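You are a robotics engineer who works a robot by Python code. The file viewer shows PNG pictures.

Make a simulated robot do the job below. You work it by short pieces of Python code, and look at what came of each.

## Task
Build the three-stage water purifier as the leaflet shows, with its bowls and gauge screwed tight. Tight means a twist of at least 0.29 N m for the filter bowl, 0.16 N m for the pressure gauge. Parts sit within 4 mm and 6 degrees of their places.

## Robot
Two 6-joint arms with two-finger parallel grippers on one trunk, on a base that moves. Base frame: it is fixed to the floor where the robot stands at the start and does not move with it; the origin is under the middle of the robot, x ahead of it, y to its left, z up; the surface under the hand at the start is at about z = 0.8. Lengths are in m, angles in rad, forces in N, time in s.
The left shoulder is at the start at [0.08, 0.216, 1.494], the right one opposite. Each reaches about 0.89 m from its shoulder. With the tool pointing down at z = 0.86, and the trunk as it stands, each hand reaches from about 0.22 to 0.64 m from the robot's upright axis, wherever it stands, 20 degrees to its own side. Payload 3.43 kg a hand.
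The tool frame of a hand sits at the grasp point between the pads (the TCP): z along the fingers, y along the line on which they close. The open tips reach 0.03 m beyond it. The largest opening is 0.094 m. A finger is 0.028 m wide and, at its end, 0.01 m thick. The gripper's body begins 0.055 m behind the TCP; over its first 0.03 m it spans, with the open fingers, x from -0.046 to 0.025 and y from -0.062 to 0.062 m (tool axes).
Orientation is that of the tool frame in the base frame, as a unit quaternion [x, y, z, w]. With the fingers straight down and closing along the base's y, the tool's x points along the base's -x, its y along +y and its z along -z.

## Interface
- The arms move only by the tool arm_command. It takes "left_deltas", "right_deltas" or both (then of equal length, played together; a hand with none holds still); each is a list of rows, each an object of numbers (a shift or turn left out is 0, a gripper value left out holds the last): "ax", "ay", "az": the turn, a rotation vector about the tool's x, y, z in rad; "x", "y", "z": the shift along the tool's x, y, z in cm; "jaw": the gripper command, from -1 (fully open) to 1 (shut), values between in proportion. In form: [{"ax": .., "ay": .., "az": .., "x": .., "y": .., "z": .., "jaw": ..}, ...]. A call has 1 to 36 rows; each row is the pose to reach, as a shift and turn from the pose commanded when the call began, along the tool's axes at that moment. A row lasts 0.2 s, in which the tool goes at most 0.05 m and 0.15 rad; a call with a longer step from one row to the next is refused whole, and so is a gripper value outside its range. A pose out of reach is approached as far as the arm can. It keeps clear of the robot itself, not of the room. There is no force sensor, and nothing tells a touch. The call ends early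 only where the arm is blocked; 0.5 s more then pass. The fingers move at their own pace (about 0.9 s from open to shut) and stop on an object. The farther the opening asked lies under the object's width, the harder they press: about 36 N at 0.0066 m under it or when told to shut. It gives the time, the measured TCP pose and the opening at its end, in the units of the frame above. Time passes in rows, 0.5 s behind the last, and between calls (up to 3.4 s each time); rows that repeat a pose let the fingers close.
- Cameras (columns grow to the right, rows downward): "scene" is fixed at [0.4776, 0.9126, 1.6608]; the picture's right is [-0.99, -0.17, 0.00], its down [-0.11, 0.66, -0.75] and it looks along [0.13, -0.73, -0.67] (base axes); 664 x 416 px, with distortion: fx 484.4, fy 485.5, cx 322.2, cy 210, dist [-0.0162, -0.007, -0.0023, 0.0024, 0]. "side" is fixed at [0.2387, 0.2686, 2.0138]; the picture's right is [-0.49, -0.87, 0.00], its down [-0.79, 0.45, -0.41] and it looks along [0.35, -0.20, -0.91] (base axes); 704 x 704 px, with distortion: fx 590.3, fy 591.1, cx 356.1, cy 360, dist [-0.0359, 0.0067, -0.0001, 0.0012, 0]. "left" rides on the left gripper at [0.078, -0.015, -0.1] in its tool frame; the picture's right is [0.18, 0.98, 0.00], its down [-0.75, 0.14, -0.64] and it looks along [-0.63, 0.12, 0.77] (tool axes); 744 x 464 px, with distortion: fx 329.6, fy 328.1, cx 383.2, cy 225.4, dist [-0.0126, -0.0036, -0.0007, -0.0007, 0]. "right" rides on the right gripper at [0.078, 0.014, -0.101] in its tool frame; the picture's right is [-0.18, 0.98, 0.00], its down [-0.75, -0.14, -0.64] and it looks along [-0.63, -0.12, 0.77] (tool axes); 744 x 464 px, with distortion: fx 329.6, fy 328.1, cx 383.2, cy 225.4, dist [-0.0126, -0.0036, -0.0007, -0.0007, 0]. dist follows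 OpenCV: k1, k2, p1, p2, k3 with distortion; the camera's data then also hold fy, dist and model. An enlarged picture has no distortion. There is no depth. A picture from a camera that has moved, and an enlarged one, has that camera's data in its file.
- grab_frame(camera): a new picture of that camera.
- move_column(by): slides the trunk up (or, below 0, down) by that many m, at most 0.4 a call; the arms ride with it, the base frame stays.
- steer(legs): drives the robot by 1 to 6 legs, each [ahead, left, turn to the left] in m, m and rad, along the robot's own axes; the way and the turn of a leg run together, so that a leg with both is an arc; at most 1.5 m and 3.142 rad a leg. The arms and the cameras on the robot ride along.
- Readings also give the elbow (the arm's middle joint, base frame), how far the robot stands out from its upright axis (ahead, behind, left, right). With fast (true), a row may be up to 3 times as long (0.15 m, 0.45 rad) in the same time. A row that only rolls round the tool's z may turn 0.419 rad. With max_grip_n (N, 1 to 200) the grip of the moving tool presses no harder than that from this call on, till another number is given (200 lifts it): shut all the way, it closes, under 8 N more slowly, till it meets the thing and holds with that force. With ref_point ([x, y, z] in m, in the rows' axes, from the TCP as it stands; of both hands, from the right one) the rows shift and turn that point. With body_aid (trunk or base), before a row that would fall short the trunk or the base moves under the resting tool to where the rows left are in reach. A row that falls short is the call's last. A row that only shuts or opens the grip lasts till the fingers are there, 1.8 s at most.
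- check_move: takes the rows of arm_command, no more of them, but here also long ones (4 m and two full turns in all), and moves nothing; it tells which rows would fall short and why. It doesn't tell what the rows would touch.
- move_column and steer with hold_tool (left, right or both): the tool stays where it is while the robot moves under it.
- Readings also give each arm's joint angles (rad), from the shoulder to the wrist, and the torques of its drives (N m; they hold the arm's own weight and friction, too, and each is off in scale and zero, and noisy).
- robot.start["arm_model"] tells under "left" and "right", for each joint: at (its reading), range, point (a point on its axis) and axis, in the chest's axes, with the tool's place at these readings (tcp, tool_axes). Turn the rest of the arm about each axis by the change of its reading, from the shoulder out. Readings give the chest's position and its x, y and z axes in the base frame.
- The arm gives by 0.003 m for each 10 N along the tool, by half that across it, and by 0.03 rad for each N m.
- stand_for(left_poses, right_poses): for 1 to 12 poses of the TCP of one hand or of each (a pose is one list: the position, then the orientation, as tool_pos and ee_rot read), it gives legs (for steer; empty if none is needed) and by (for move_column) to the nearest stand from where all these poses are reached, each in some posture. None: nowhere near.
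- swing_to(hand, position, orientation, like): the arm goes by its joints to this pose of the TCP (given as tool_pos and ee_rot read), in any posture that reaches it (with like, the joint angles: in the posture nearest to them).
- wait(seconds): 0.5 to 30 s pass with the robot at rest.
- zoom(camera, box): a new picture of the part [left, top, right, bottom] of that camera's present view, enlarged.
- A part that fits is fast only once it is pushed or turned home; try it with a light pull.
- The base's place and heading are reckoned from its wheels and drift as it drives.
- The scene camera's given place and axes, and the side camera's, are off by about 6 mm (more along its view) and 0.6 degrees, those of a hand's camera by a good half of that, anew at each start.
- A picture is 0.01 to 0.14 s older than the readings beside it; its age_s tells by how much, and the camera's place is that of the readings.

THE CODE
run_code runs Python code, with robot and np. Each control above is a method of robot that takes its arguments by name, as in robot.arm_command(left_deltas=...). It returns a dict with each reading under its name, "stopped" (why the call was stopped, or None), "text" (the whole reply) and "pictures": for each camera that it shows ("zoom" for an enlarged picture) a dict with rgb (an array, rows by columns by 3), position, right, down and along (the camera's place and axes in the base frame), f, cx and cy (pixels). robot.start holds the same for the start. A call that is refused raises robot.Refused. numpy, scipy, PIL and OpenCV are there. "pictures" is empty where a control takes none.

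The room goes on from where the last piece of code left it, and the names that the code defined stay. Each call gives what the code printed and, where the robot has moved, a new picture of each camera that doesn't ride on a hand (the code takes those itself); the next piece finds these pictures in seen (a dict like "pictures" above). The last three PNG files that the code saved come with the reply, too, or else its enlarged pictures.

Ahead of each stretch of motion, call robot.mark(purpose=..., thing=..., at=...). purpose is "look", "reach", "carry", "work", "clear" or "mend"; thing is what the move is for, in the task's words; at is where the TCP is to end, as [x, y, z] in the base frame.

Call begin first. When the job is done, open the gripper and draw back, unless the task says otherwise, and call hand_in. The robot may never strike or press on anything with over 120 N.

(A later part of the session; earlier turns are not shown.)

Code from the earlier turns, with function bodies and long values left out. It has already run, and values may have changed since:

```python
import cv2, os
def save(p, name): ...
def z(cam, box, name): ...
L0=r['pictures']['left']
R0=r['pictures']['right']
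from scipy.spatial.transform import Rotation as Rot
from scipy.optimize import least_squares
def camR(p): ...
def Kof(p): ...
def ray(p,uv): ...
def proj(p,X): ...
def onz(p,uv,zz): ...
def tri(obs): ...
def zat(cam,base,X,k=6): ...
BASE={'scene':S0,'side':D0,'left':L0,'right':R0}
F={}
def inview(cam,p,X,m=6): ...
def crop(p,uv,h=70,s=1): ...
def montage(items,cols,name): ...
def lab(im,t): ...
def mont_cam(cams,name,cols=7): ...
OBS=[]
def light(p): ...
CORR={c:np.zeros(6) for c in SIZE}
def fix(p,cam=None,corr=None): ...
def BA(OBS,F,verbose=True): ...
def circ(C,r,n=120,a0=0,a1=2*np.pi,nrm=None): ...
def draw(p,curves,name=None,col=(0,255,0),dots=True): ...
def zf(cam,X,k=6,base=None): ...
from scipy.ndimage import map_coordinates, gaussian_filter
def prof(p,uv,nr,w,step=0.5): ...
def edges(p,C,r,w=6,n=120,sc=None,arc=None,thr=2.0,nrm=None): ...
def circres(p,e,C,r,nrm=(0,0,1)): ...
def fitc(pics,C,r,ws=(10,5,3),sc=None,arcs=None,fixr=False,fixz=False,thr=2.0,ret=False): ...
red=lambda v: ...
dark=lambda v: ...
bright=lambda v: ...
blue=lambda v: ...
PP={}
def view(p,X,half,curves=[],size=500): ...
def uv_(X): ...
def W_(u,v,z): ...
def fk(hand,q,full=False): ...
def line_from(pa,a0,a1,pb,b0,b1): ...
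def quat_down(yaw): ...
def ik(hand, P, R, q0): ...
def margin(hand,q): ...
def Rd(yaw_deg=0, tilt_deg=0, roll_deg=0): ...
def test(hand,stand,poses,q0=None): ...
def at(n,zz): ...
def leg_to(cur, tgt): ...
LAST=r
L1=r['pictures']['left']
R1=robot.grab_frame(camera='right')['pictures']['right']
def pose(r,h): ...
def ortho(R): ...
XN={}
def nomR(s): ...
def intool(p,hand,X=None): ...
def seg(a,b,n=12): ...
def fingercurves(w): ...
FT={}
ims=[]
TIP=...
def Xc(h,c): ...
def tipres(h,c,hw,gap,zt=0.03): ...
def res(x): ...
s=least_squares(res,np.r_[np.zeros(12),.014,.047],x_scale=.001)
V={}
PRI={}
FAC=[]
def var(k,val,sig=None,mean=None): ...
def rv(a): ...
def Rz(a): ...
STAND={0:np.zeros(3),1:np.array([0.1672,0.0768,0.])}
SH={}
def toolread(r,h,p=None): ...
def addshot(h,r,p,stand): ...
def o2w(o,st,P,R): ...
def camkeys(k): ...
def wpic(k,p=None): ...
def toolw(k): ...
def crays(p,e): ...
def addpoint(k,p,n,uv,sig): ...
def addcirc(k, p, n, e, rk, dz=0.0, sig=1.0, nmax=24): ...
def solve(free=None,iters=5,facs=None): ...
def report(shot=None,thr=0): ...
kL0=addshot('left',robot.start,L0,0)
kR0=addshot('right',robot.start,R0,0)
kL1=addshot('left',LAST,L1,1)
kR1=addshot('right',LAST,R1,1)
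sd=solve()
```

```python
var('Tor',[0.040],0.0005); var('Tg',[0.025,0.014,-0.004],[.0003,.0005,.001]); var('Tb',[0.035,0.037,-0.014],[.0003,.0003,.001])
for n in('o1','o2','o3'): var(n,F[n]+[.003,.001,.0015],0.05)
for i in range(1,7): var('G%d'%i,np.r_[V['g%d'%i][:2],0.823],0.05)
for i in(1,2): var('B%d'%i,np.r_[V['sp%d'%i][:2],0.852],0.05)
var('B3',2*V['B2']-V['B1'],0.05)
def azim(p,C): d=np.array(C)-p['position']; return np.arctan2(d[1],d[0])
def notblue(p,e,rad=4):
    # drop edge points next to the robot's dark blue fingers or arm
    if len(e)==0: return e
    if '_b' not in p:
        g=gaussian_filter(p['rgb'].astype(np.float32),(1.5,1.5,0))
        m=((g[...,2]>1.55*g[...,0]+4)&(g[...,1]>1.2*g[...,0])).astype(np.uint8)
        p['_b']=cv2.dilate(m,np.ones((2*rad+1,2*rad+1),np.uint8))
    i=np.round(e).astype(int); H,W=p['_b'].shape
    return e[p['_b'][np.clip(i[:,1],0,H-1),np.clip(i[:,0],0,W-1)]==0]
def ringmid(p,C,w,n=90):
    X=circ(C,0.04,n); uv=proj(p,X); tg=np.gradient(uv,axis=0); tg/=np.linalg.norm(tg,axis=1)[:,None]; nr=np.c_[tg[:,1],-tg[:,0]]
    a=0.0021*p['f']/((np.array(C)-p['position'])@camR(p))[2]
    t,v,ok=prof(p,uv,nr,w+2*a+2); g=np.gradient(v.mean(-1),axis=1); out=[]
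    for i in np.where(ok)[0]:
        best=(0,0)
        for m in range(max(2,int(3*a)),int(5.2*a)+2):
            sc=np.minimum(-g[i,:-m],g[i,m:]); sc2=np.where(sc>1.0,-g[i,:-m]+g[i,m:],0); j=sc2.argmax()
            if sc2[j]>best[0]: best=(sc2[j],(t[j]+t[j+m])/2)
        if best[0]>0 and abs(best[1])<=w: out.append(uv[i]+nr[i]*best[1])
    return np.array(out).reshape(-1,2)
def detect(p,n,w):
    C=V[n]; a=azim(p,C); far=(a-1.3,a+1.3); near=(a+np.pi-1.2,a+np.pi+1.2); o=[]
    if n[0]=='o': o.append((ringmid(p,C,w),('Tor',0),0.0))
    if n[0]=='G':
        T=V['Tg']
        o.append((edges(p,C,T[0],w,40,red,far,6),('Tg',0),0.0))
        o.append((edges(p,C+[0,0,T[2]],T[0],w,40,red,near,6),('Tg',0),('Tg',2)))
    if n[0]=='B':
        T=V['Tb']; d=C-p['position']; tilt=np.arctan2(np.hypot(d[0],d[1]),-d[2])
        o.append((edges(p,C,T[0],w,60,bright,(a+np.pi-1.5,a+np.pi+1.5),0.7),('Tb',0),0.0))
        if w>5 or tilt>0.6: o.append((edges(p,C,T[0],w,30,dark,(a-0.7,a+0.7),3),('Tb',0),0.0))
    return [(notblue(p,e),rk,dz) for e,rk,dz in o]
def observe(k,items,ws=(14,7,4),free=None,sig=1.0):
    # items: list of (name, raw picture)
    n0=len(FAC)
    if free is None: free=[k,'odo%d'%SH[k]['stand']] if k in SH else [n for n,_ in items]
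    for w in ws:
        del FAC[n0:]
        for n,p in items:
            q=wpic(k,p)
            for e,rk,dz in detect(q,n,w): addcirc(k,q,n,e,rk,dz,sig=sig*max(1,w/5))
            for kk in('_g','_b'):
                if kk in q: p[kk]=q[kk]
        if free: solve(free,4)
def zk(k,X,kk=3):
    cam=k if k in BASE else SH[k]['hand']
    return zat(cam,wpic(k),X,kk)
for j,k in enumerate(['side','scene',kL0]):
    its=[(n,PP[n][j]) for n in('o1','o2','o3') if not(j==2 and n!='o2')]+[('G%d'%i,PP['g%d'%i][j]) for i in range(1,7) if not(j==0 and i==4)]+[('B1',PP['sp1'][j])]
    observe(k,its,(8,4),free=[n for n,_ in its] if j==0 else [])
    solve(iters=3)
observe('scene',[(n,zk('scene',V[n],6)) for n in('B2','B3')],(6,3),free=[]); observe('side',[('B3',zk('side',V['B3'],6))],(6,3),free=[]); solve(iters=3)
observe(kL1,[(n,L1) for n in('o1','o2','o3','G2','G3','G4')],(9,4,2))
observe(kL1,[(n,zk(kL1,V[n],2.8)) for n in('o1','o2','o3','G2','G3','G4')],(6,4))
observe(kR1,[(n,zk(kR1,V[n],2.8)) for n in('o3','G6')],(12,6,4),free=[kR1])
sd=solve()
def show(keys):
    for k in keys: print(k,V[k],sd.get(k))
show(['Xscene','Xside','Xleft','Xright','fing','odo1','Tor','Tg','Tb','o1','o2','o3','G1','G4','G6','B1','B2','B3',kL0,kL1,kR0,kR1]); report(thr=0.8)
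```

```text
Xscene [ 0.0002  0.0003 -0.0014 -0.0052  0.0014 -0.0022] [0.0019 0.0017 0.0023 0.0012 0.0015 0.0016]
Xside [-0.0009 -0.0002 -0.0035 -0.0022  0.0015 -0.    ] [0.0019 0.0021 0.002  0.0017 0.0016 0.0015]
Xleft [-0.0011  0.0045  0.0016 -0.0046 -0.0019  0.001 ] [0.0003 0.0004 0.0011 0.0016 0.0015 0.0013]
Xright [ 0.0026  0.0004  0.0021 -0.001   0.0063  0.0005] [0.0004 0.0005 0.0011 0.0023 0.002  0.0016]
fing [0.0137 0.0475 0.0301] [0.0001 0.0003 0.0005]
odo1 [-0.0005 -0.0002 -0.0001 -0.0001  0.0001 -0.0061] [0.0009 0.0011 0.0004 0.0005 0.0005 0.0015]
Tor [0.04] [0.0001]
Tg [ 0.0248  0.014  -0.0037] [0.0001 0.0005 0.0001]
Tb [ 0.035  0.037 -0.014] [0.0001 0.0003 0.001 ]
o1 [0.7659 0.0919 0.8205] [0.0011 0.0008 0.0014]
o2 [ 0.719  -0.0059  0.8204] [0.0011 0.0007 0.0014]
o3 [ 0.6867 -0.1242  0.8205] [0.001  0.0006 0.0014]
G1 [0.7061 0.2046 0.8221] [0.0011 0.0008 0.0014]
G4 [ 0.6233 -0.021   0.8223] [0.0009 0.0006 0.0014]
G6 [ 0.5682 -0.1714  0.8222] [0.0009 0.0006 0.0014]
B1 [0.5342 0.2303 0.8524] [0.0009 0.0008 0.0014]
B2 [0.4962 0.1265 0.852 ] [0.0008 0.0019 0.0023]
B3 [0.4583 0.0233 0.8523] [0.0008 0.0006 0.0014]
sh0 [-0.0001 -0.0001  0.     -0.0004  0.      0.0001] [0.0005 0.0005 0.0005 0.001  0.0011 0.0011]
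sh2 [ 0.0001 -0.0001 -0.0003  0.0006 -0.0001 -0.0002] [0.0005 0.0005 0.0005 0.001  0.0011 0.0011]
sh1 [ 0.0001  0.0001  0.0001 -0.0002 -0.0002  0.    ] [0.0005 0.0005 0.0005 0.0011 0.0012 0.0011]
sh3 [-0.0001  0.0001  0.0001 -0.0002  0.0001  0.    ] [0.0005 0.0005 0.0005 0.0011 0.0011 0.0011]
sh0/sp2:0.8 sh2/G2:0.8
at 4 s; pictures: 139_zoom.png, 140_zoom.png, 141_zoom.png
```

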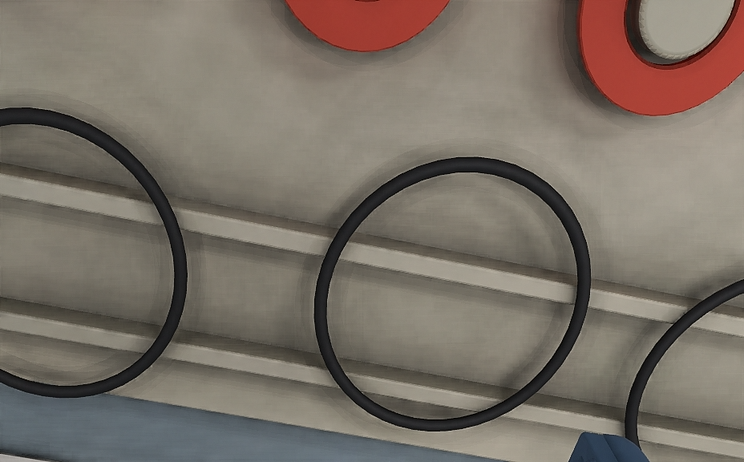

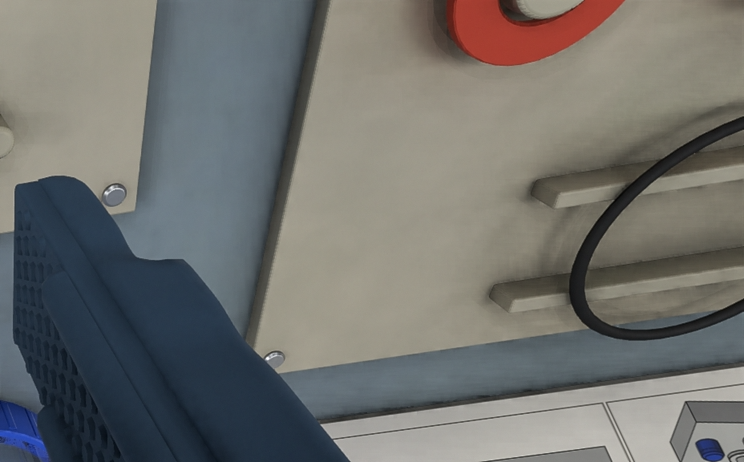

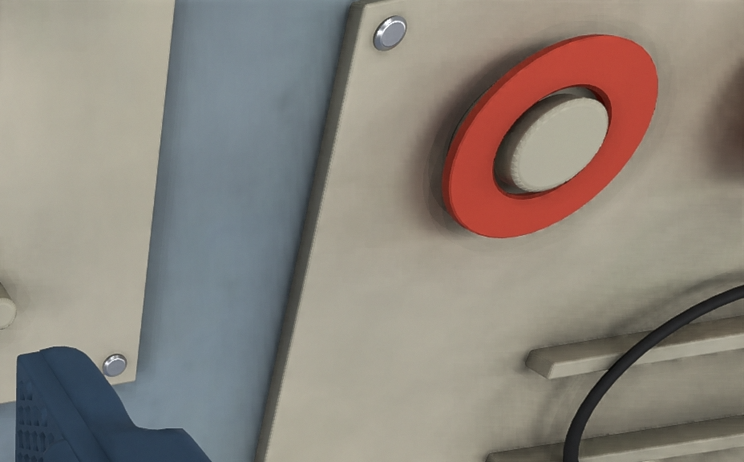

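```python
ST=1
hd=-0.3461; Rb=Rz(hd); Pb=np.array([0.1672,0.0768,0])
DOWN=Rot.from_quat([0,1,0,0]).as_matrix()
CMD={'left':[Pb+Rb@np.array([0.5285,0.0552,0.991]),Rb@DOWN,0.094],'right':[Pb+Rb@np.array([0.4451,-0.3200,0.991]),Rb@DOWN,0.094]}
def w2o(P,R):
    o=V['odo%d'%ST]; Ro=rv(o[3:]); return Ro.T@(P-o[:3]-STAND[ST])+STAND[ST],Ro.T@R
def cmdw(h): return o2w(V['odo%d'%ST],ST,CMD[h][0],CMD[h][1])
def M(P=None,R=None,T=None,lap=0.0,w=None,d=None,v=0.2,rot=None): return dict(P=P,R=R,T=T,lap=lap,w=w,d=d,v=v,rot=rot)
def ss(x): x=np.clip(x,0,1); return 0.5*(x*x*(3-2*x))+0.5*(x)*0+0.5*(0.5-0.5*np.cos(np.pi*x))
def plan(h,moves):
    P0,R0_=cmdw(h); P,R=P0,R0_; t=0; segs=[]; jw=[]
    for m in moves:
        P2=P+np.array(m['d']) if m['d'] is not None else (P if m['P'] is None else np.array(m['P'],float))
        if m['rot'] is not None: dr=np.array(m['rot'],float); R2=rv(dr)@R
        else: R2=R if m['R'] is None else m['R']; dr=Rot.from_matrix(R2@R.T).as_rotvec()
        T=m['T'] or max(0.4,1.55*np.linalg.norm(P2-P)/m['v'],1.55*np.linalg.norm(dr)/0.68)
        T=np.ceil(T/0.2-1e-6)*0.2
        t0=max(0,t-m['lap']); segs.append((t0,T,P2-P,dr))
        if m['w'] is not None: jw.append((t0,m['w']))
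        t=max(t,t0+T); P,R=P2,R2
    out=[]; w=CMD[h][2]
    for i in range(1,int(round(t/0.2))+1):
        tt=i*0.2; p=P0.copy(); r=R0_
        for t0,T,dp,dr in segs:
            s=ss((tt-t0)/T); p=p+dp*s; r=rv(dr*s)@r
        for t0,ww in jw:
            if tt>t0+1e-6: w=ww
        out.append((p,r,w))
    return out
def torows(h,path):
    Pc,Rc=CMD[h][:2]; rows=[]
    for p,r,w in path:
        p,r=w2o(p,r); d=Rc.T@(p-Pc)*100; a=Rot.from_matrix(Rc.T@r).as_rotvec()
        rows.append(dict(x=float(d[0]),y=float(d[1]),z=float(d[2]),ax=float(a[0]),ay=float(a[1]),az=float(a[2]),jaw=float(np.clip(1-w/0.047,-1,1))))
    return rows
def audit(h,path,verbose=False):
    Rc=ortho(np.array(LAST['chest axes']).T); Pc=np.array(LAST['chest position']); q=np.array(LAST[h+'_joint angles']); mm=(9,0,0); pp,rr=cmdw(h); st=[0,0]; emax=0
    for i,(p,r,w) in enumerate(path):
        st=[max(st[0],np.linalg.norm(p-pp)),max(st[1],Rot.from_matrix(r@rr.T).magnitude())]; pp,rr=p,r
        po,ro=w2o(p,r); q,e=ik(h,Rc.T@(po-Pc),Rc.T@ro,q); m=margin(h,q); emax=max(emax,e)
        if m.min()<mm[0]: mm=(m.min(),m.argmin()+1,i+1)
        if verbose: print(i+1,uv_(p),round(w,4),q.round(2),'elb',uv_(Rc@fk(h,q,True)[2][3]+Pc).round(3))
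    print(f'{h}: {len(path)} rows, step {st[0]:.3f} m {st[1]:.3f} rad, margin {mm[0]:.2f} j{mm[1]} row {mm[2]}, ikerr {emax:.4f}, qend',q.round(2))
    return st[0]<0.0499 and emax<1e-3
def run(paths,dry=False,verbose=False,force=False,**kw):
    global LAST
    n=max(len(p) for p in paths.values())
    paths={h:p+[p[-1]]*(n-len(p)) for h,p in paths.items()}
    ok=all([audit(h,p,verbose) for h,p in paths.items()])
    for i0 in range(0,n,36):
        args={h+'_deltas':torows(h,p[i0:i0+36]) for h,p in paths.items()}
        c=robot.check_move(**args)
        bad='fall short' in c['text'] and 'would fall short' in c['text']
        if bad or dry: print('CHECK',c['text'])
        if dry: return
        if (bad or not ok) and not force: raise RuntimeError('path not ok')
        r=robot.arm_command(**args,**kw); LAST=r
        for h,p in paths.items():
            pw,rw,w=p[min(n,i0+36)-1]; po,ro=w2o(pw,rw); CMD[h]=[po,ro,w]
            P,R=toolread(r,h)
            print(f"t={r['t']} {h} err mm(uvz)",(uv_(P-po)*1000).round(1),'mrad',(Rot.from_matrix(R@ro.T).as_rotvec()*1000).round(1),'w',r[h+'_gripper_width'],'tq',r[h+'_joint torques'],'chest z',r['chest position'][2])
        if r['stopped']: print('STOPPED',r['text']); raise RuntimeError('stopped')
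    return r
def mark(purpose,thing,P): robot.mark(purpose=purpose,thing=thing,at=[round(float(x),4) for x in P])
def shot(h):
    p=robot.grab_frame(camera=h)['pictures'][h]; return addshot(h,LAST,p,ST)
def up(X,zz): return np.r_[np.array(X)[:2],zz]
RO=Rd(90)
mark('reach','O-ring',up(V['o3'],0.8465))
p=plan('left',[M(up(V['o3'],0.991),RO),M(up(V['o3'],0.872),T=2.0,lap=1.8)])
run({'left':p},dry=True,verbose=True)
```

```text
1 [-0.1809  0.6598  0.9909] 0.094 [-0.34  0.37  0.    1.53  0.   -1.89  0.36] elb [-0.29   0.365  1.13 ]
2 [-0.1794  0.6604  0.9909] 0.094 [-0.35  0.37  0.    1.52  0.   -1.89  0.4 ] elb [-0.289  0.366  1.131]
3 [-0.1769  0.6615  0.9909] 0.094 [-0.35  0.37  0.    1.52  0.   -1.89  0.46] elb [-0.288  0.367  1.132]
4 [-0.1736  0.663   0.9909] 0.094 [-0.36  0.38  0.    1.5   0.   -1.89  0.55] elb [-0.286  0.369  1.133]
5 [-0.1696  0.6647  0.9909] 0.094 [-0.36  0.39  0.    1.49  0.   -1.88  0.65] elb [-0.284  0.371  1.134]
6 [-0.165   0.6668  0.9909] 0.094 [-0.37  0.4   0.    1.48  0.   -1.88  0.77] elb [-0.282  0.374  1.136]
7 [-0.16    0.669   0.9909] 0.094 [-0.38  0.41  0.    1.46  0.   -1.87  0.9 ] elb [-0.279  0.377  1.138]
8 [-0.1547  0.6713  0.9909] 0.094 [-0.39  0.42  0.    1.44  0.   -1.86  1.04] elb [-0.276  0.38   1.14 ]
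9 [-0.1492  0.6737  0.9909] 0.094 [-0.39  0.44  0.    1.42  0.   -1.86  1.18] elb [-0.274  0.383  1.142]
10 [-0.1437  0.6761  0.9878] 0.094 [-0.4   0.45  0.    1.39  0.   -1.84  1.32] elb [-0.271  0.385  1.145]
11 [-0.1384  0.6785  0.9791] 0.094 [-0.41  0.46  0.    1.35  0.   -1.81  1.46] elb [-0.268  0.387  1.146]
12 [-0.1333  0.6807  0.9659] 0.094 [-0.42  0.46  0.    1.29  0.   -1.76  1.59] elb [-0.266  0.389  1.148]
13 [-0.1288  0.6827  0.9495] 0.094 [-0.42  0.47  0.    1.23  0.   -1.7   1.71] elb [-0.264  0.392  1.15 ]
14 [-0.1248  0.6845  0.9315] 0.094 [-0.43  0.49  0.    1.15  0.   -1.64  1.81] elb [-0.261  0.394  1.152]
15 [-0.1215  0.6859  0.9135] 0.094 [-0.43  0.5   0.    1.07  0.   -1.57  1.9 ] elb [-0.258  0.398  1.155]
16 [-0.119   0.687   0.8971] 0.094 [-0.44  0.52  0.    0.99  0.   -1.51  1.96] elb [-0.256  0.402  1.159]
17 [-0.1174  0.6877  0.8839] 0.094 [-0.44  0.53  0.    0.92  0.   -1.46  2.  ] elb [-0.253  0.406  1.162]
18 [-0.1169  0.6879  0.8751] 0.094 [-0.44  0.54  0.    0.87  0.   -1.42  2.02] elb [-0.252  0.409  1.165]
19 [-0.1169  0.6879  0.872 ] 0.094 [-0.44  0.55  0.    0.86  0.   -1.41  2.02] elb [-0.251  0.41   1.165]
left: 19 rows, step 0.019 m 0.134 rad, margin 0.11 j6 row 1, ikerr 0.0000, qend [-0.44  0.55  0.    0.86  0.   -1.41  2.02]
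CHECK every row is in reach
at 4 s; pictures: scene, side
```

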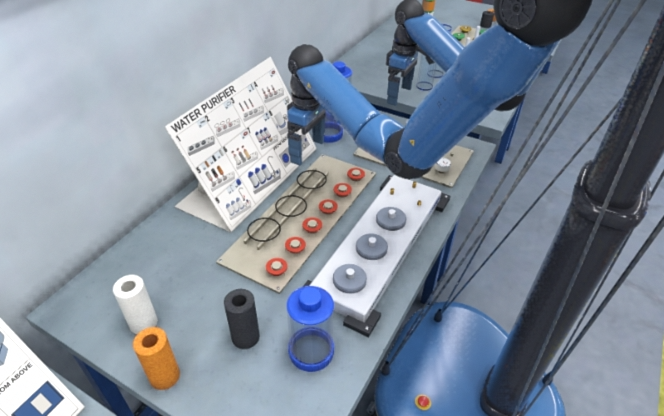

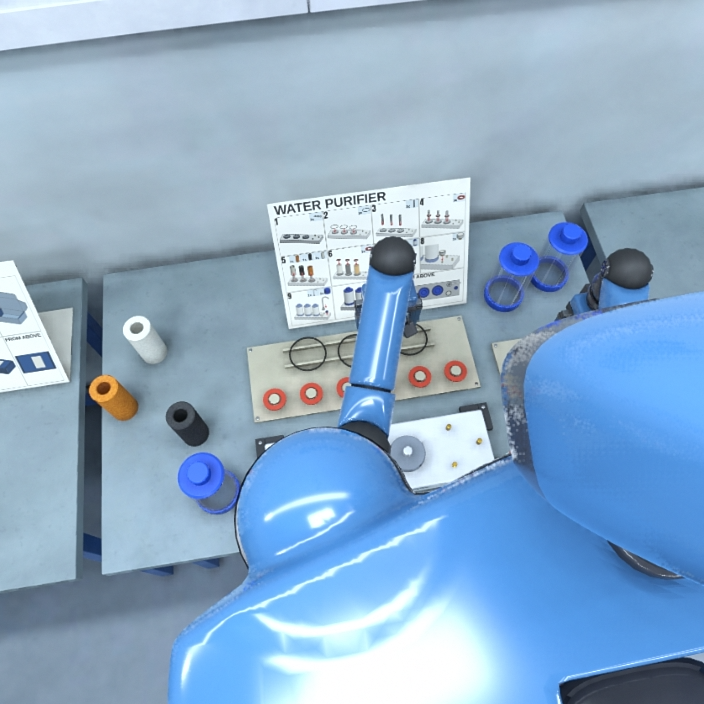

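```python
p=plan('left',[M(up(V['o3'],0.991),RO),M(up(V['o3'],0.872),T=3.0,lap=3.0)])
run({'left':p})
k=shot('left'); pic=SH[k]['pic']
observe(k,[(n,pic) for n in('o3','o2','G4','G5')],(7,4,2),free=[k])
observe(k,[(n,zk(k,V[n],kk)) for n,kk in(('o3',1.8),('o2',3),('G4',3),('G3',3))],(6,4),free=[k])
sd=solve(); show(['Xleft','odo1',k,'o3']); report(k)
P,R=toolw(k); print('ring in tool',R.T@(V['o3']-P),'tool-cmd',uv_(P-cmdw('left')[0]))
draw(wpic(k),[circ(V[n],0.04,50) for n in('o1','o2','o3')],'a.png')
q=wpic('scene',zk('scene',V['o3']+[0,0,.02],6))
draw(q,[c@R.T+P for c in fingercurves(0.095)]+[circ(V['o3'],0.04,50)],'b.png')
```

```text
left: 18 rows, step 0.013 m 0.134 rad, margin 0.11 j6 row 1, ikerr 0.0000, qend [-0.44  0.55  0.    0.86  0.   -1.41  2.02]
t=7.6 left err mm(uvz) [-1.4  0.2  0.6] mrad [-0.   0.1  0.3] w 0.0939 tq [0.62, 19.26, 0.75, 8.29, 0.23, -0.02, 0.09] chest z 1.4551
Xleft [-0.0011  0.0046  0.0012 -0.004  -0.0021  0.0011] [0.0002 0.0004 0.0008 0.0014 0.0014 0.0012]
odo1 [-0.0003 -0.0001 -0.0001 -0.0002  0.0001 -0.0068] [0.0008 0.001  0.0004 0.0005 0.0005 0.0014]
sh4 [ 0.0001 -0.0001  0.0002  0.      0.0003  0.0009] [0.0005 0.0005 0.0004 0.0011 0.0011 0.001 ]
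o3 [ 0.6864 -0.1243  0.8207] [0.0008 0.0006 0.001 ]
sh4/o3:0.2 sh4/o2:0.3 sh4/G4:0.5 sh4/G5:0.1 sh4/G5:0.2 sh4/o3:0.2 sh4/o2:0.5 sh4/G4:0.1
ring in tool [0.0016 0.0001 0.0523] tool-cmd [-0.0016 -0.0001  0.001 ]
at 8 s; pictures: scene, side, a.png, b.png
```

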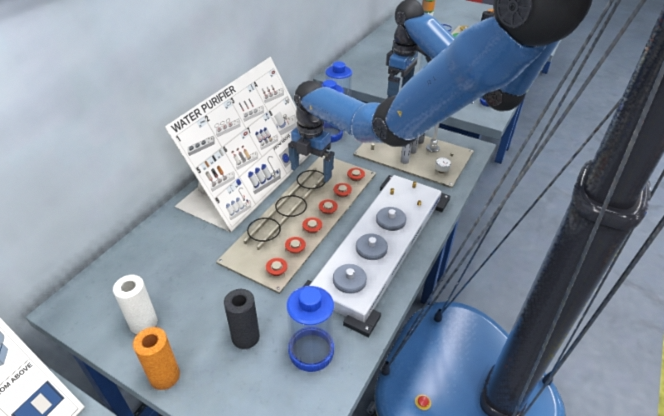

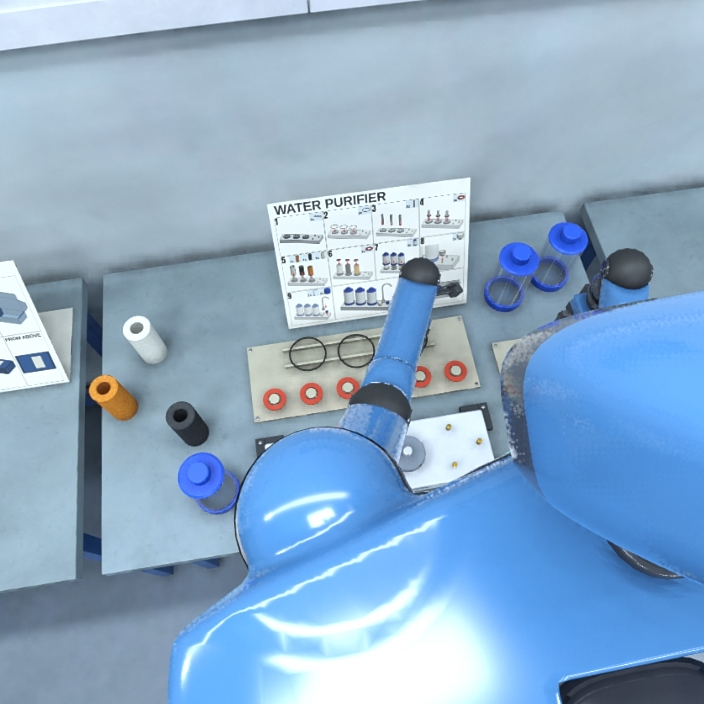

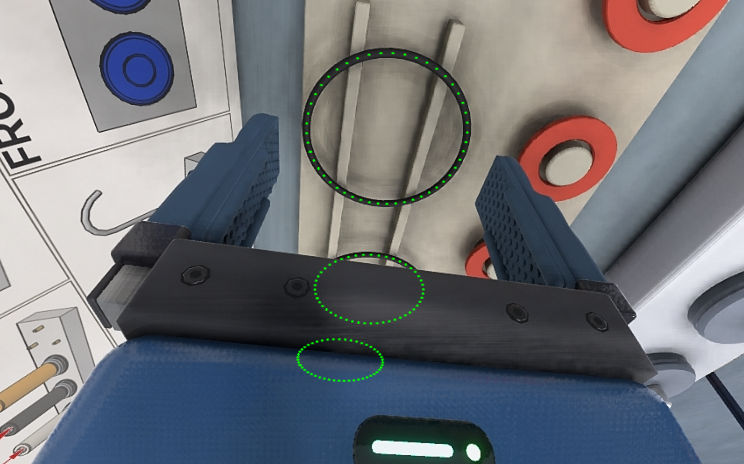

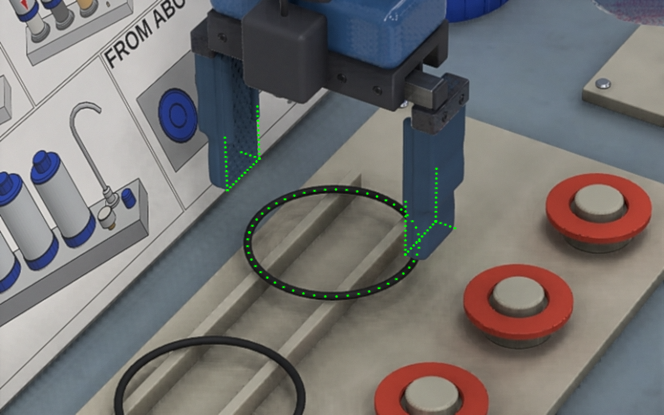

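```python
def sync(h,k,g=1.0):
    P,R=toolw(k); po,ro=w2o(P,R); CMD[h][0]=CMD[h][0]+g*(po-CMD[h][0])
sync('left',k,0.8)
def pick(h,P,w,T=0.8,rows=3,**kw):
    p=plan(h,[M(P,T=T)]); p=p+[p[-1]]+[(p[-1][0],p[-1][1],w)]*rows
    return run({h:p},**kw)
mark('reach','O-ring',up(V['o3'],V['o3'][2]+0.026))
pick('left',up(V['o3'],V['o3'][2]+0.026),0.080)
```

```text
left: 8 rows, step 0.009 m 0.000 rad, margin 0.49 j4 row 4, ikerr 0.0000, qend [-0.44  0.59  0.    0.7  -0.   -1.29  2.02]
t=9.7 left err mm(uvz) [ 1.3  0.6 -0.9] mrad [-0.4 -0.3 -0.2] w 0.0831 tq [-0.02, 19.58, 0.81, 7.46, 0.18, -0.04, 0.18] chest z 1.4551
at 10 s; pictures: scene, side
```

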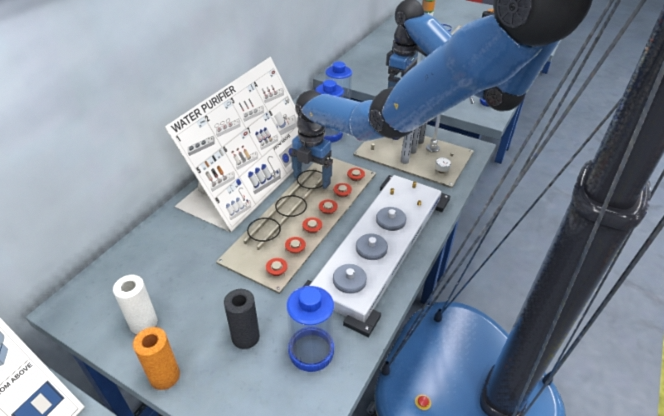

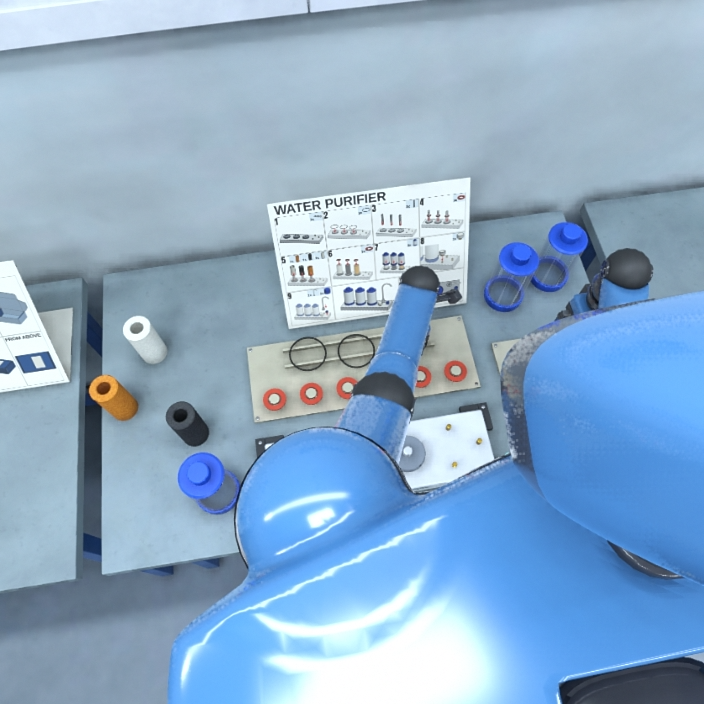

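```python
k0=k
k=shot('left'); pic=SH[k]['pic']
observe(k,[(n,pic) for n in('G4','G5','G6')],(7,4,2),free=[k])
observe(k,[(n,zk(k,V[n],kk)) for n,kk in(('G5',2.5),('G6',2))],(6,4),free=[k])
report(k)
P,R=toolw(k); print('tool-cmd',uv_(P-cmdw('left')[0]),V[k], uv_(P-toolw(k0)[0]))
def heldring(k,C0=None):
    P,R=toolw(k); C=P+R@np.array([0,0,.026]); q=wpic(k,zk(k,C,1.6)); nr=np.array([0,0,1.])
    for w in(14,6,3):
        e=notblue(q,ringmid(q,C,w))
        s=least_squares(lambda x:np.r_[circres(q,e,x[:3],0.04,[x[3],x[4],1]),x[3:]*10],np.r_[C,0,0],loss='cauchy',f_scale=max(1,w/4),x_scale=.001); C=s.x[:3]
    print('held',R.T@(C-P),'tilt',s.x[3:],'n',len(e),np.median(np.abs(s.fun)))
    draw(q,[circ(C,0.04,50,nrm=[s.x[3],s.x[4],1])],'a.png')
    return C
C=heldring(k)
```

```text
sh5/G5:0.3 sh5/G5:0.4 sh5/G6:0.2 sh5/G6:0.3 sh5/G5:0.4 sh5/G5:0.2 sh5/G6:0.4 sh5/G6:0.2
tool-cmd [ 0.0014 -0.0002 -0.0004] [-0.0004 -0.0001  0.0003  0.001   0.      0.0002] [ 0.003  -0.0003 -0.0267]
held [-0.0012 -0.0001  0.0253] tilt [-0.0063  0.0037] n 90 0.13073927736063382
at 10 s; pictures: a.png
```

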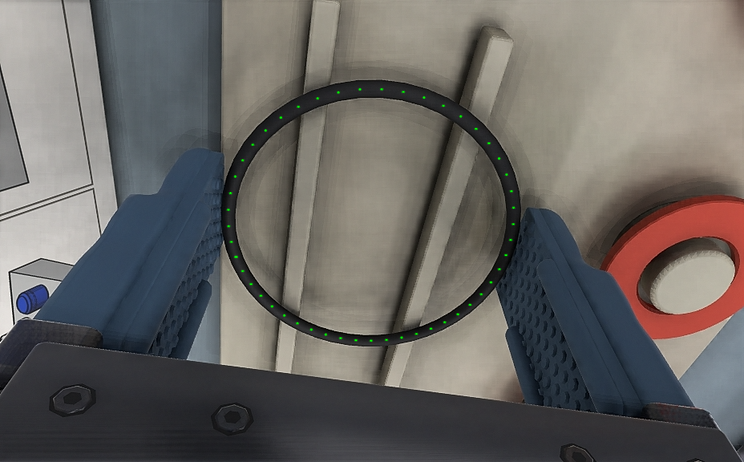

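```python
sync('left',k,0.9)
P,R=toolw(k); off=R.T@(C-P)
tgt=up(V['B3'],0.864)-RO@off
mark('carry','O-ring',up(tgt,0.869))
p=plan('left',[M(d=[0,0,0.072],T=0.8),M(up(tgt,0.918),lap=0.6,v=0.22),M(tgt,T=0.6,lap=0.2)])
run({'left':p})
k=shot('left'); pic=SH[k]['pic']
observe(k,[(n,pic) for n in('B3','B2')],(5,3,2),free=[k])
observe(k,[(n,zk(k,V[n],kk)) for n,kk in(('B3',1.8),)],(5,3),free=[k])
sd=solve(); show(['Xleft','odo1',k,'B3']); report(k)
P,R=toolw(k); print('tool-cmd',uv_(P-cmdw('left')[0]))
C=heldring(k); print('ring - boss',uv_(C-V['B3']))
draw(wpic(k),[circ(V[n],0.035,50) for n in('B1','B2','B3')],'b.png')
```

```text
left: 13 rows, step 0.041 m 0.000 rad, margin 0.22 j6 row 8, ikerr 0.0000, qend [-0.67 -0.24  0.    1.93 -0.   -1.69  2.24]
t=12.8 left err mm(uvz) [-0.1  0.5 -0.8] mrad [-0.9 -0.5 -0.7] w 0.0831 tq [0.9, 5.3, 0.92, 8.18, 0.18, 0.09, 0.11] chest z 1.4551
Xleft [-0.0011  0.0046  0.0014 -0.0043 -0.0023  0.001 ] [0.0002 0.0004 0.0008 0.0013 0.0013 0.0011]
odo1 [-0.0004  0.0001 -0.0001 -0.0002  0.     -0.0071] [0.0008 0.0009 0.0003 0.0005 0.0005 0.0013]
sh6 [-0.0002  0.0001 -0.0003 -0.0001 -0.0002 -0.    ] [0.0004 0.0004 0.0005 0.0012 0.0012 0.0012]
B3 [0.4582 0.0234 0.8526] [0.0006 0.0006 0.0009]
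sh6/B3:0.5 sh6/B2:0.8 sh6/B3:0.7
tool-cmd [-0.0002 -0.0001 -0.001 ]
held [-0.0012 -0.0001  0.0255] tilt [-0.0066  0.0024] n 90 0.12217136970943682
ring - boss [-0.0002 -0.0004  0.0102]
at 13 s; pictures: scene, side, a.png, b.png
```

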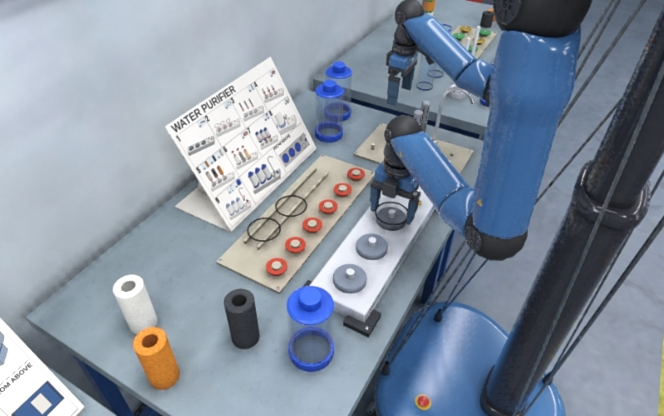

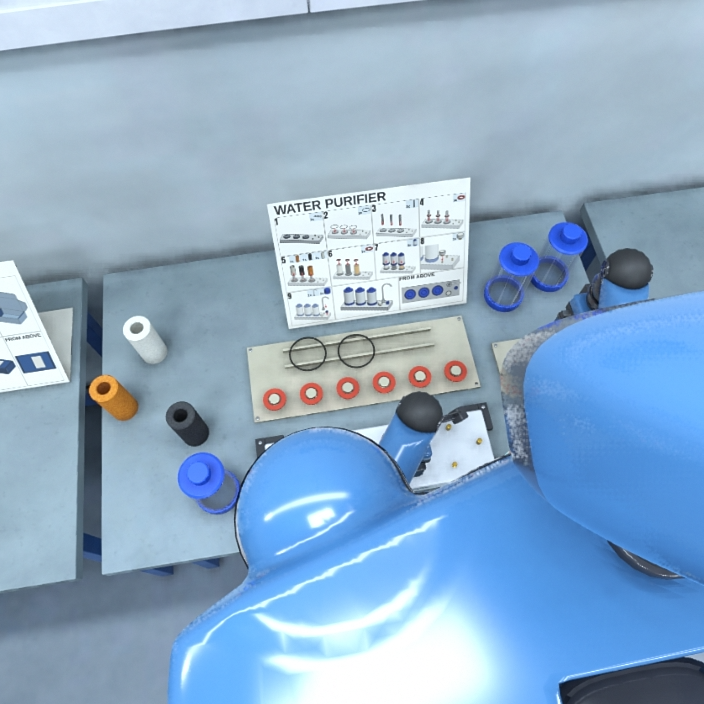

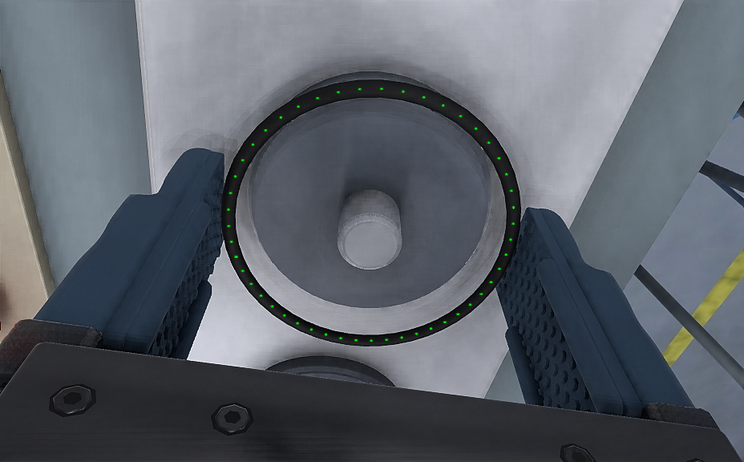

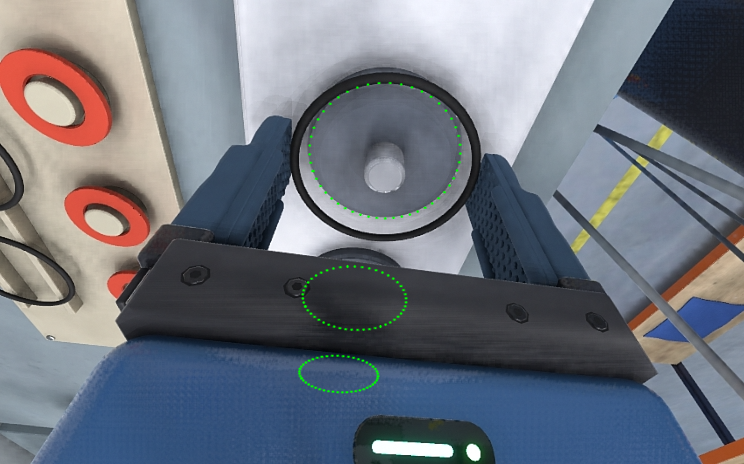

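```python
def place(h,P,w,T=0.8,rows=2,**kw):
    p=plan(h,[M(P,T=T)]); p=p+[p[-1]]+[(p[-1][0],p[-1][1],w)]*rows
    return run({h:p},**kw)
Pc=cmdw('left')[0]
place('left',Pc+W_(0.0002,0.0003,-0.0192),0.094)
k=shot('left'); pic=SH[k]['pic']
observe(k,[(n,zk(k,V[n],kk)) for n,kk in(('B3',1.6),)],(5,3),free=[k])
P,R=toolw(k); print('tool',uv_(P),'tool-cmd',uv_(P-cmdw('left')[0]))
C=heldring(k); print('ring - boss',uv_(C-V['B3']))
save(zk('scene',V['B3'],6),'b.png')
```

```text
left: 7 rows, step 0.007 m 0.000 rad, margin 0.33 j6 row 1, ikerr 0.0000, qend [-0.67 -0.24  0.    1.86  0.   -1.63  2.24]
t=14.6 left err mm(uvz) [ 0.1 -0.   1.2] mrad [ 0.2  1.4 -0.7] w 0.0938 tq [0.38, 5.76, 0.97, 8.39, 0.15, -0.01, 0.14] chest z 1.4551
tool [-0.1767  0.4224  0.8716] tool-cmd [-0.0001 -0.0004  0.0014]
held [-0.0012 -0.      0.0295] tilt [-0.0082 -0.0247] n 50 0.22885927252816443
ring - boss [ 0.     -0.0005 -0.0106]
at 15 s; pictures: scene, side, a.png, b.png
```

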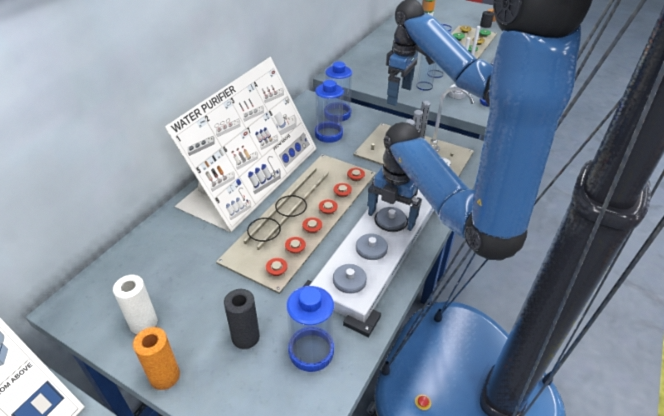

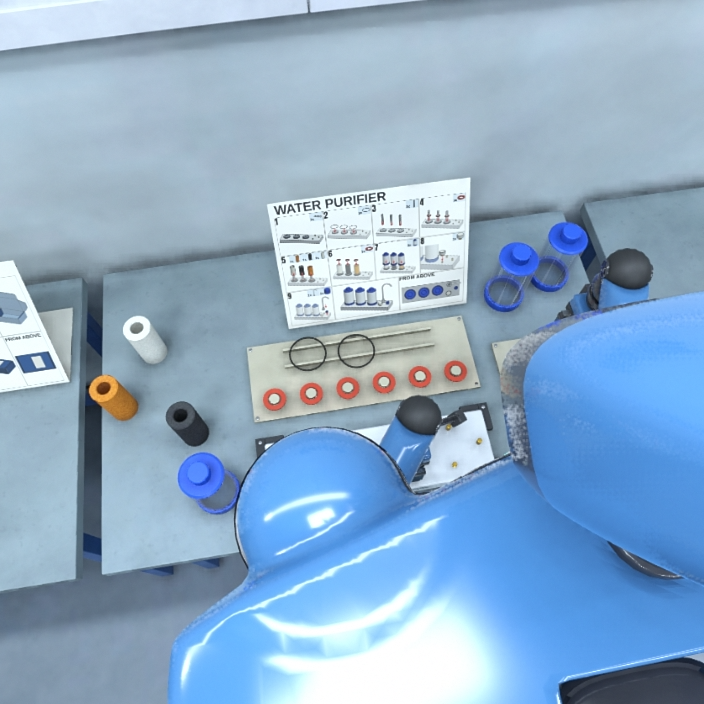

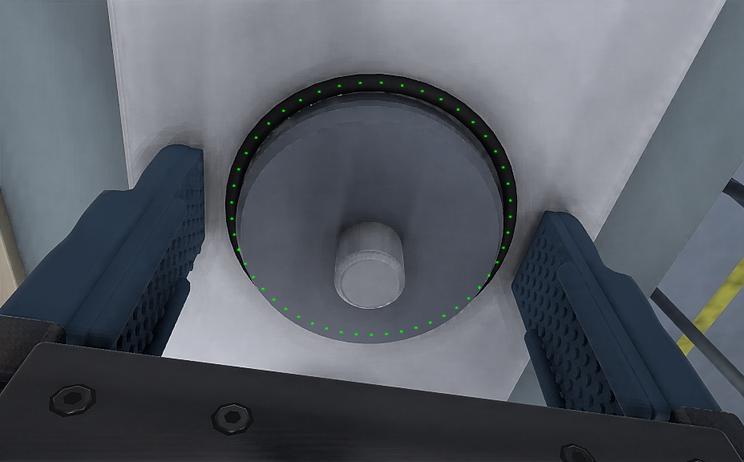

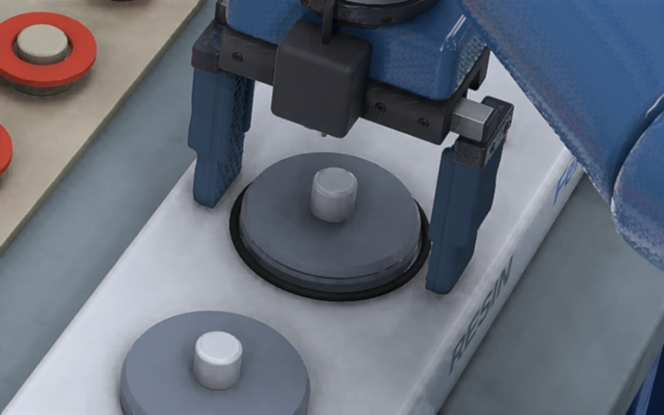

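```python
def fetch(h,thing,P,R,wopen,wclose,ztrav,hover=0.03,rows=3,v=0.22,Tl=0.8,Td=0.8,**kw):
    Pc=cmdw(h)[0]; mark('reach',thing,P)
    p=plan(h,[M(up(Pc,ztrav),T=Tl),M(up(P,ztrav),R,lap=Tl-0.4,v=v,w=wopen),M(up(P,P[2]+hover),T=0.8,lap=0.8),M(P,T=Td,lap=0.2)])
    p=p+[p[-1]]+[(p[-1][0],p[-1][1],wclose)]*rows
    return run({h:p},**kw)
def ring_over(n):
    tgt=up(V[n],0.864)-RO@np.array([0,0,0.0258])
    mark('carry','O-ring',up(tgt,0.869))
    run({'left':plan('left',[M(d=[0,0,0.072],T=0.8),M(up(tgt,0.918),lap=0.6,v=0.22),M(tgt,T=0.6,lap=0.2)])})
    k=shot('left'); pic=SH[k]['pic']
    observe(k,[(n,pic)],(5,3,2),free=[k])
    observe(k,[(n,zk(k,V[n],1.8))],(5,3),free=[k])
    solve(); report(k)
    P,R=toolw(k); print('tool-cmd',uv_(P-cmdw('left')[0]))
    C=heldring(k); print('ring - boss',uv_(C-V[n])); return k,C
fetch('left','O-ring',up(V['o2'],V['o2'][2]+0.026),RO,0.094,0.080,0.92)
assert 0.081<LAST['left_gripper_width']<0.085
k,C=ring_over('B2')
```

```text
left: 19 rows, step 0.040 m 0.000 rad, margin 0.21 j6 row 5, ikerr 0.0000, qend [-0.22  0.38  0.    1.05 -0.   -1.43  1.79]
t=19.0 left err mm(uvz) [0.5 1.3 0.5] mrad [ 2.3  2.4 -1.8] w 0.0831 tq [0.49, 17.23, 0.94, 8.06, 0.17, 0.01, 0.13] chest z 1.4551
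left: 13 rows, step 0.039 m 0.000 rad, margin 0.22 j6 row 7, ikerr 0.0000, qend [-0.25 -0.38  0.    2.04 -0.   -1.65  1.83]
t=22.0 left err mm(uvz) [0.5 1.3 0.6] mrad [ 2.   2.  -1.8] w 0.0831 tq [0.54, 3.4, 0.85, 8.42, 0.19, 0.04, 0.1] chest z 1.4551
sh8/B2:0.4 sh8/B2:0.3
tool-cmd [0.0003 0.0009 0.0008]
held [-0.0001 -0.0001  0.0261] tilt [-0.0137  0.0038] n 90 0.13644461888548154
ring - boss [0.0002 0.0005 0.012 ]
at 22 s; pictures: scene, side, a.png
```

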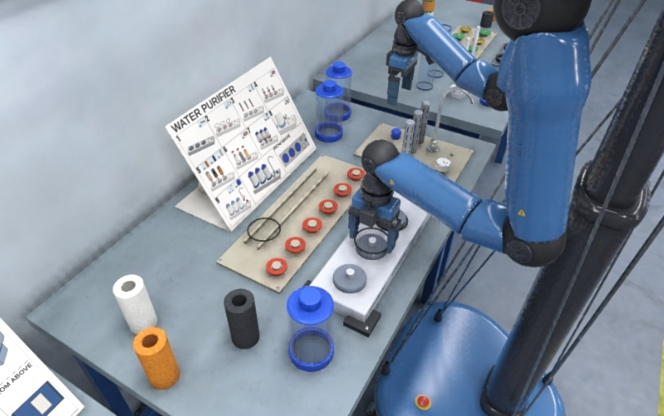

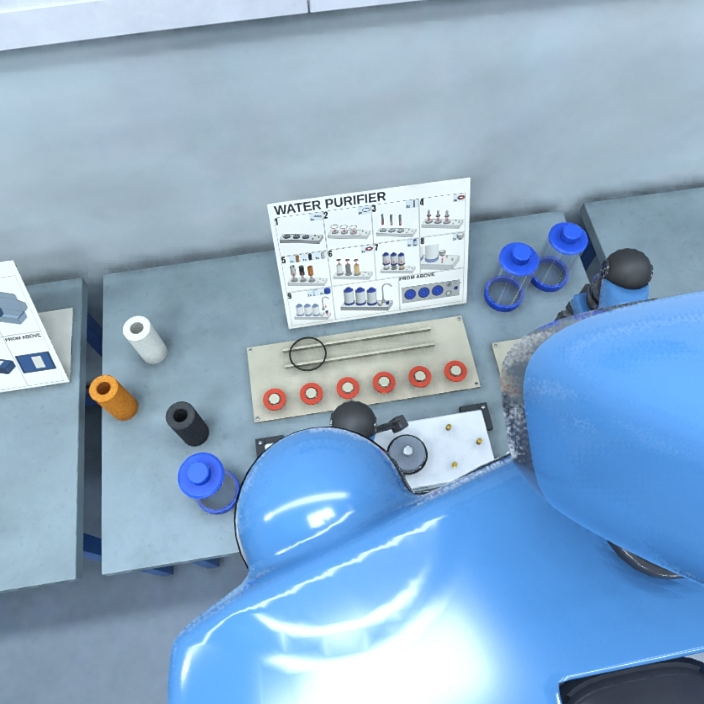

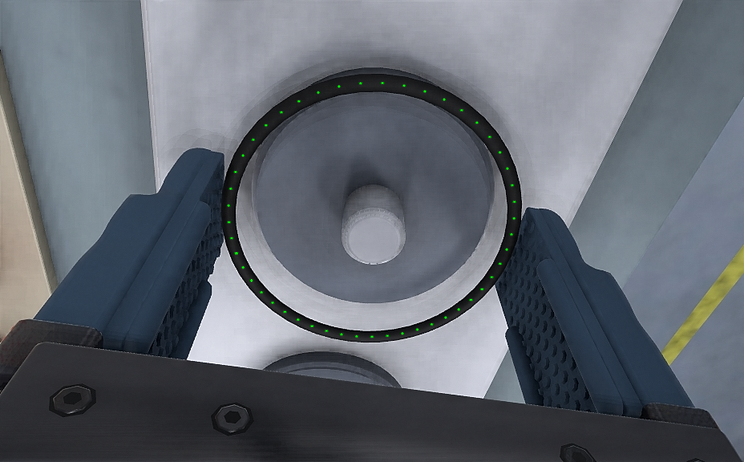

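```python
def ring_down(n,C):
    Pc=cmdw('left')[0]; d=V[n]-C
    place('left',np.r_[Pc[:2]+0.6*d[:2],V[n][2]-0.014+0.0305+0.0005],0.094)
ring_down('B2',C)
fetch('left','O-ring',up(V['o1'],V['o1'][2]+0.026),RO,0.094,0.080,0.92)
assert 0.081<LAST['left_gripper_width']<0.085
k,C=ring_over('B1')
```

```text
left: 7 rows, step 0.007 m 0.000 rad, margin 0.36 j6 row 1, ikerr 0.0000, qend [-0.26 -0.38  0.    1.97 -0.   -1.59  1.83]
t=23.7 left err mm(uvz) [-0.7  1.5  0.2] mrad [ 0.4  0.8 -2.3] w 0.0939 tq [0.35, 3.1, 0.89, 8.24, 0.14, 0.08, 0.15] chest z 1.4551
left: 19 rows, step 0.041 m 0.000 rad, margin 0.21 j6 row 6, ikerr 0.0000, qend [ 0.01  0.38  0.    1.06 -0.   -1.43  1.57]
t=28.2 left err mm(uvz) [ 0.4 -0.6  1.1] mrad [ 2.1  1.7 -1.3] w 0.0832 tq [0.14, 16.2, 0.94, 7.7, 0.25, -0.15, 0.11] chest z 1.4551
left: 13 rows, step 0.041 m 0.000 rad, margin 0.22 j6 row 7, ikerr 0.0000, qend [ 0.25 -0.38  0.    2.04 -0.   -1.65  1.32]
t=31.1 left err mm(uvz) [1.9 0.8 1.6] mrad [ 2.5  2.1 -1. ] w 0.0832 tq [0.95, 2.72, 0.96, 8.04, 0.16, 0.02, 0.09] chest z 1.4551
sh9/B1:0.3 sh9/B1:0.8
tool-cmd [0.0009 0.0004 0.0025]
held [ 0.0003 -0.      0.0262] tilt [ 0.0273 -0.0112] n 90 0.10320766359714365
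ring - boss [0.0008 0.0002 0.0137]
at 31 s; pictures: scene, side, a.png
```

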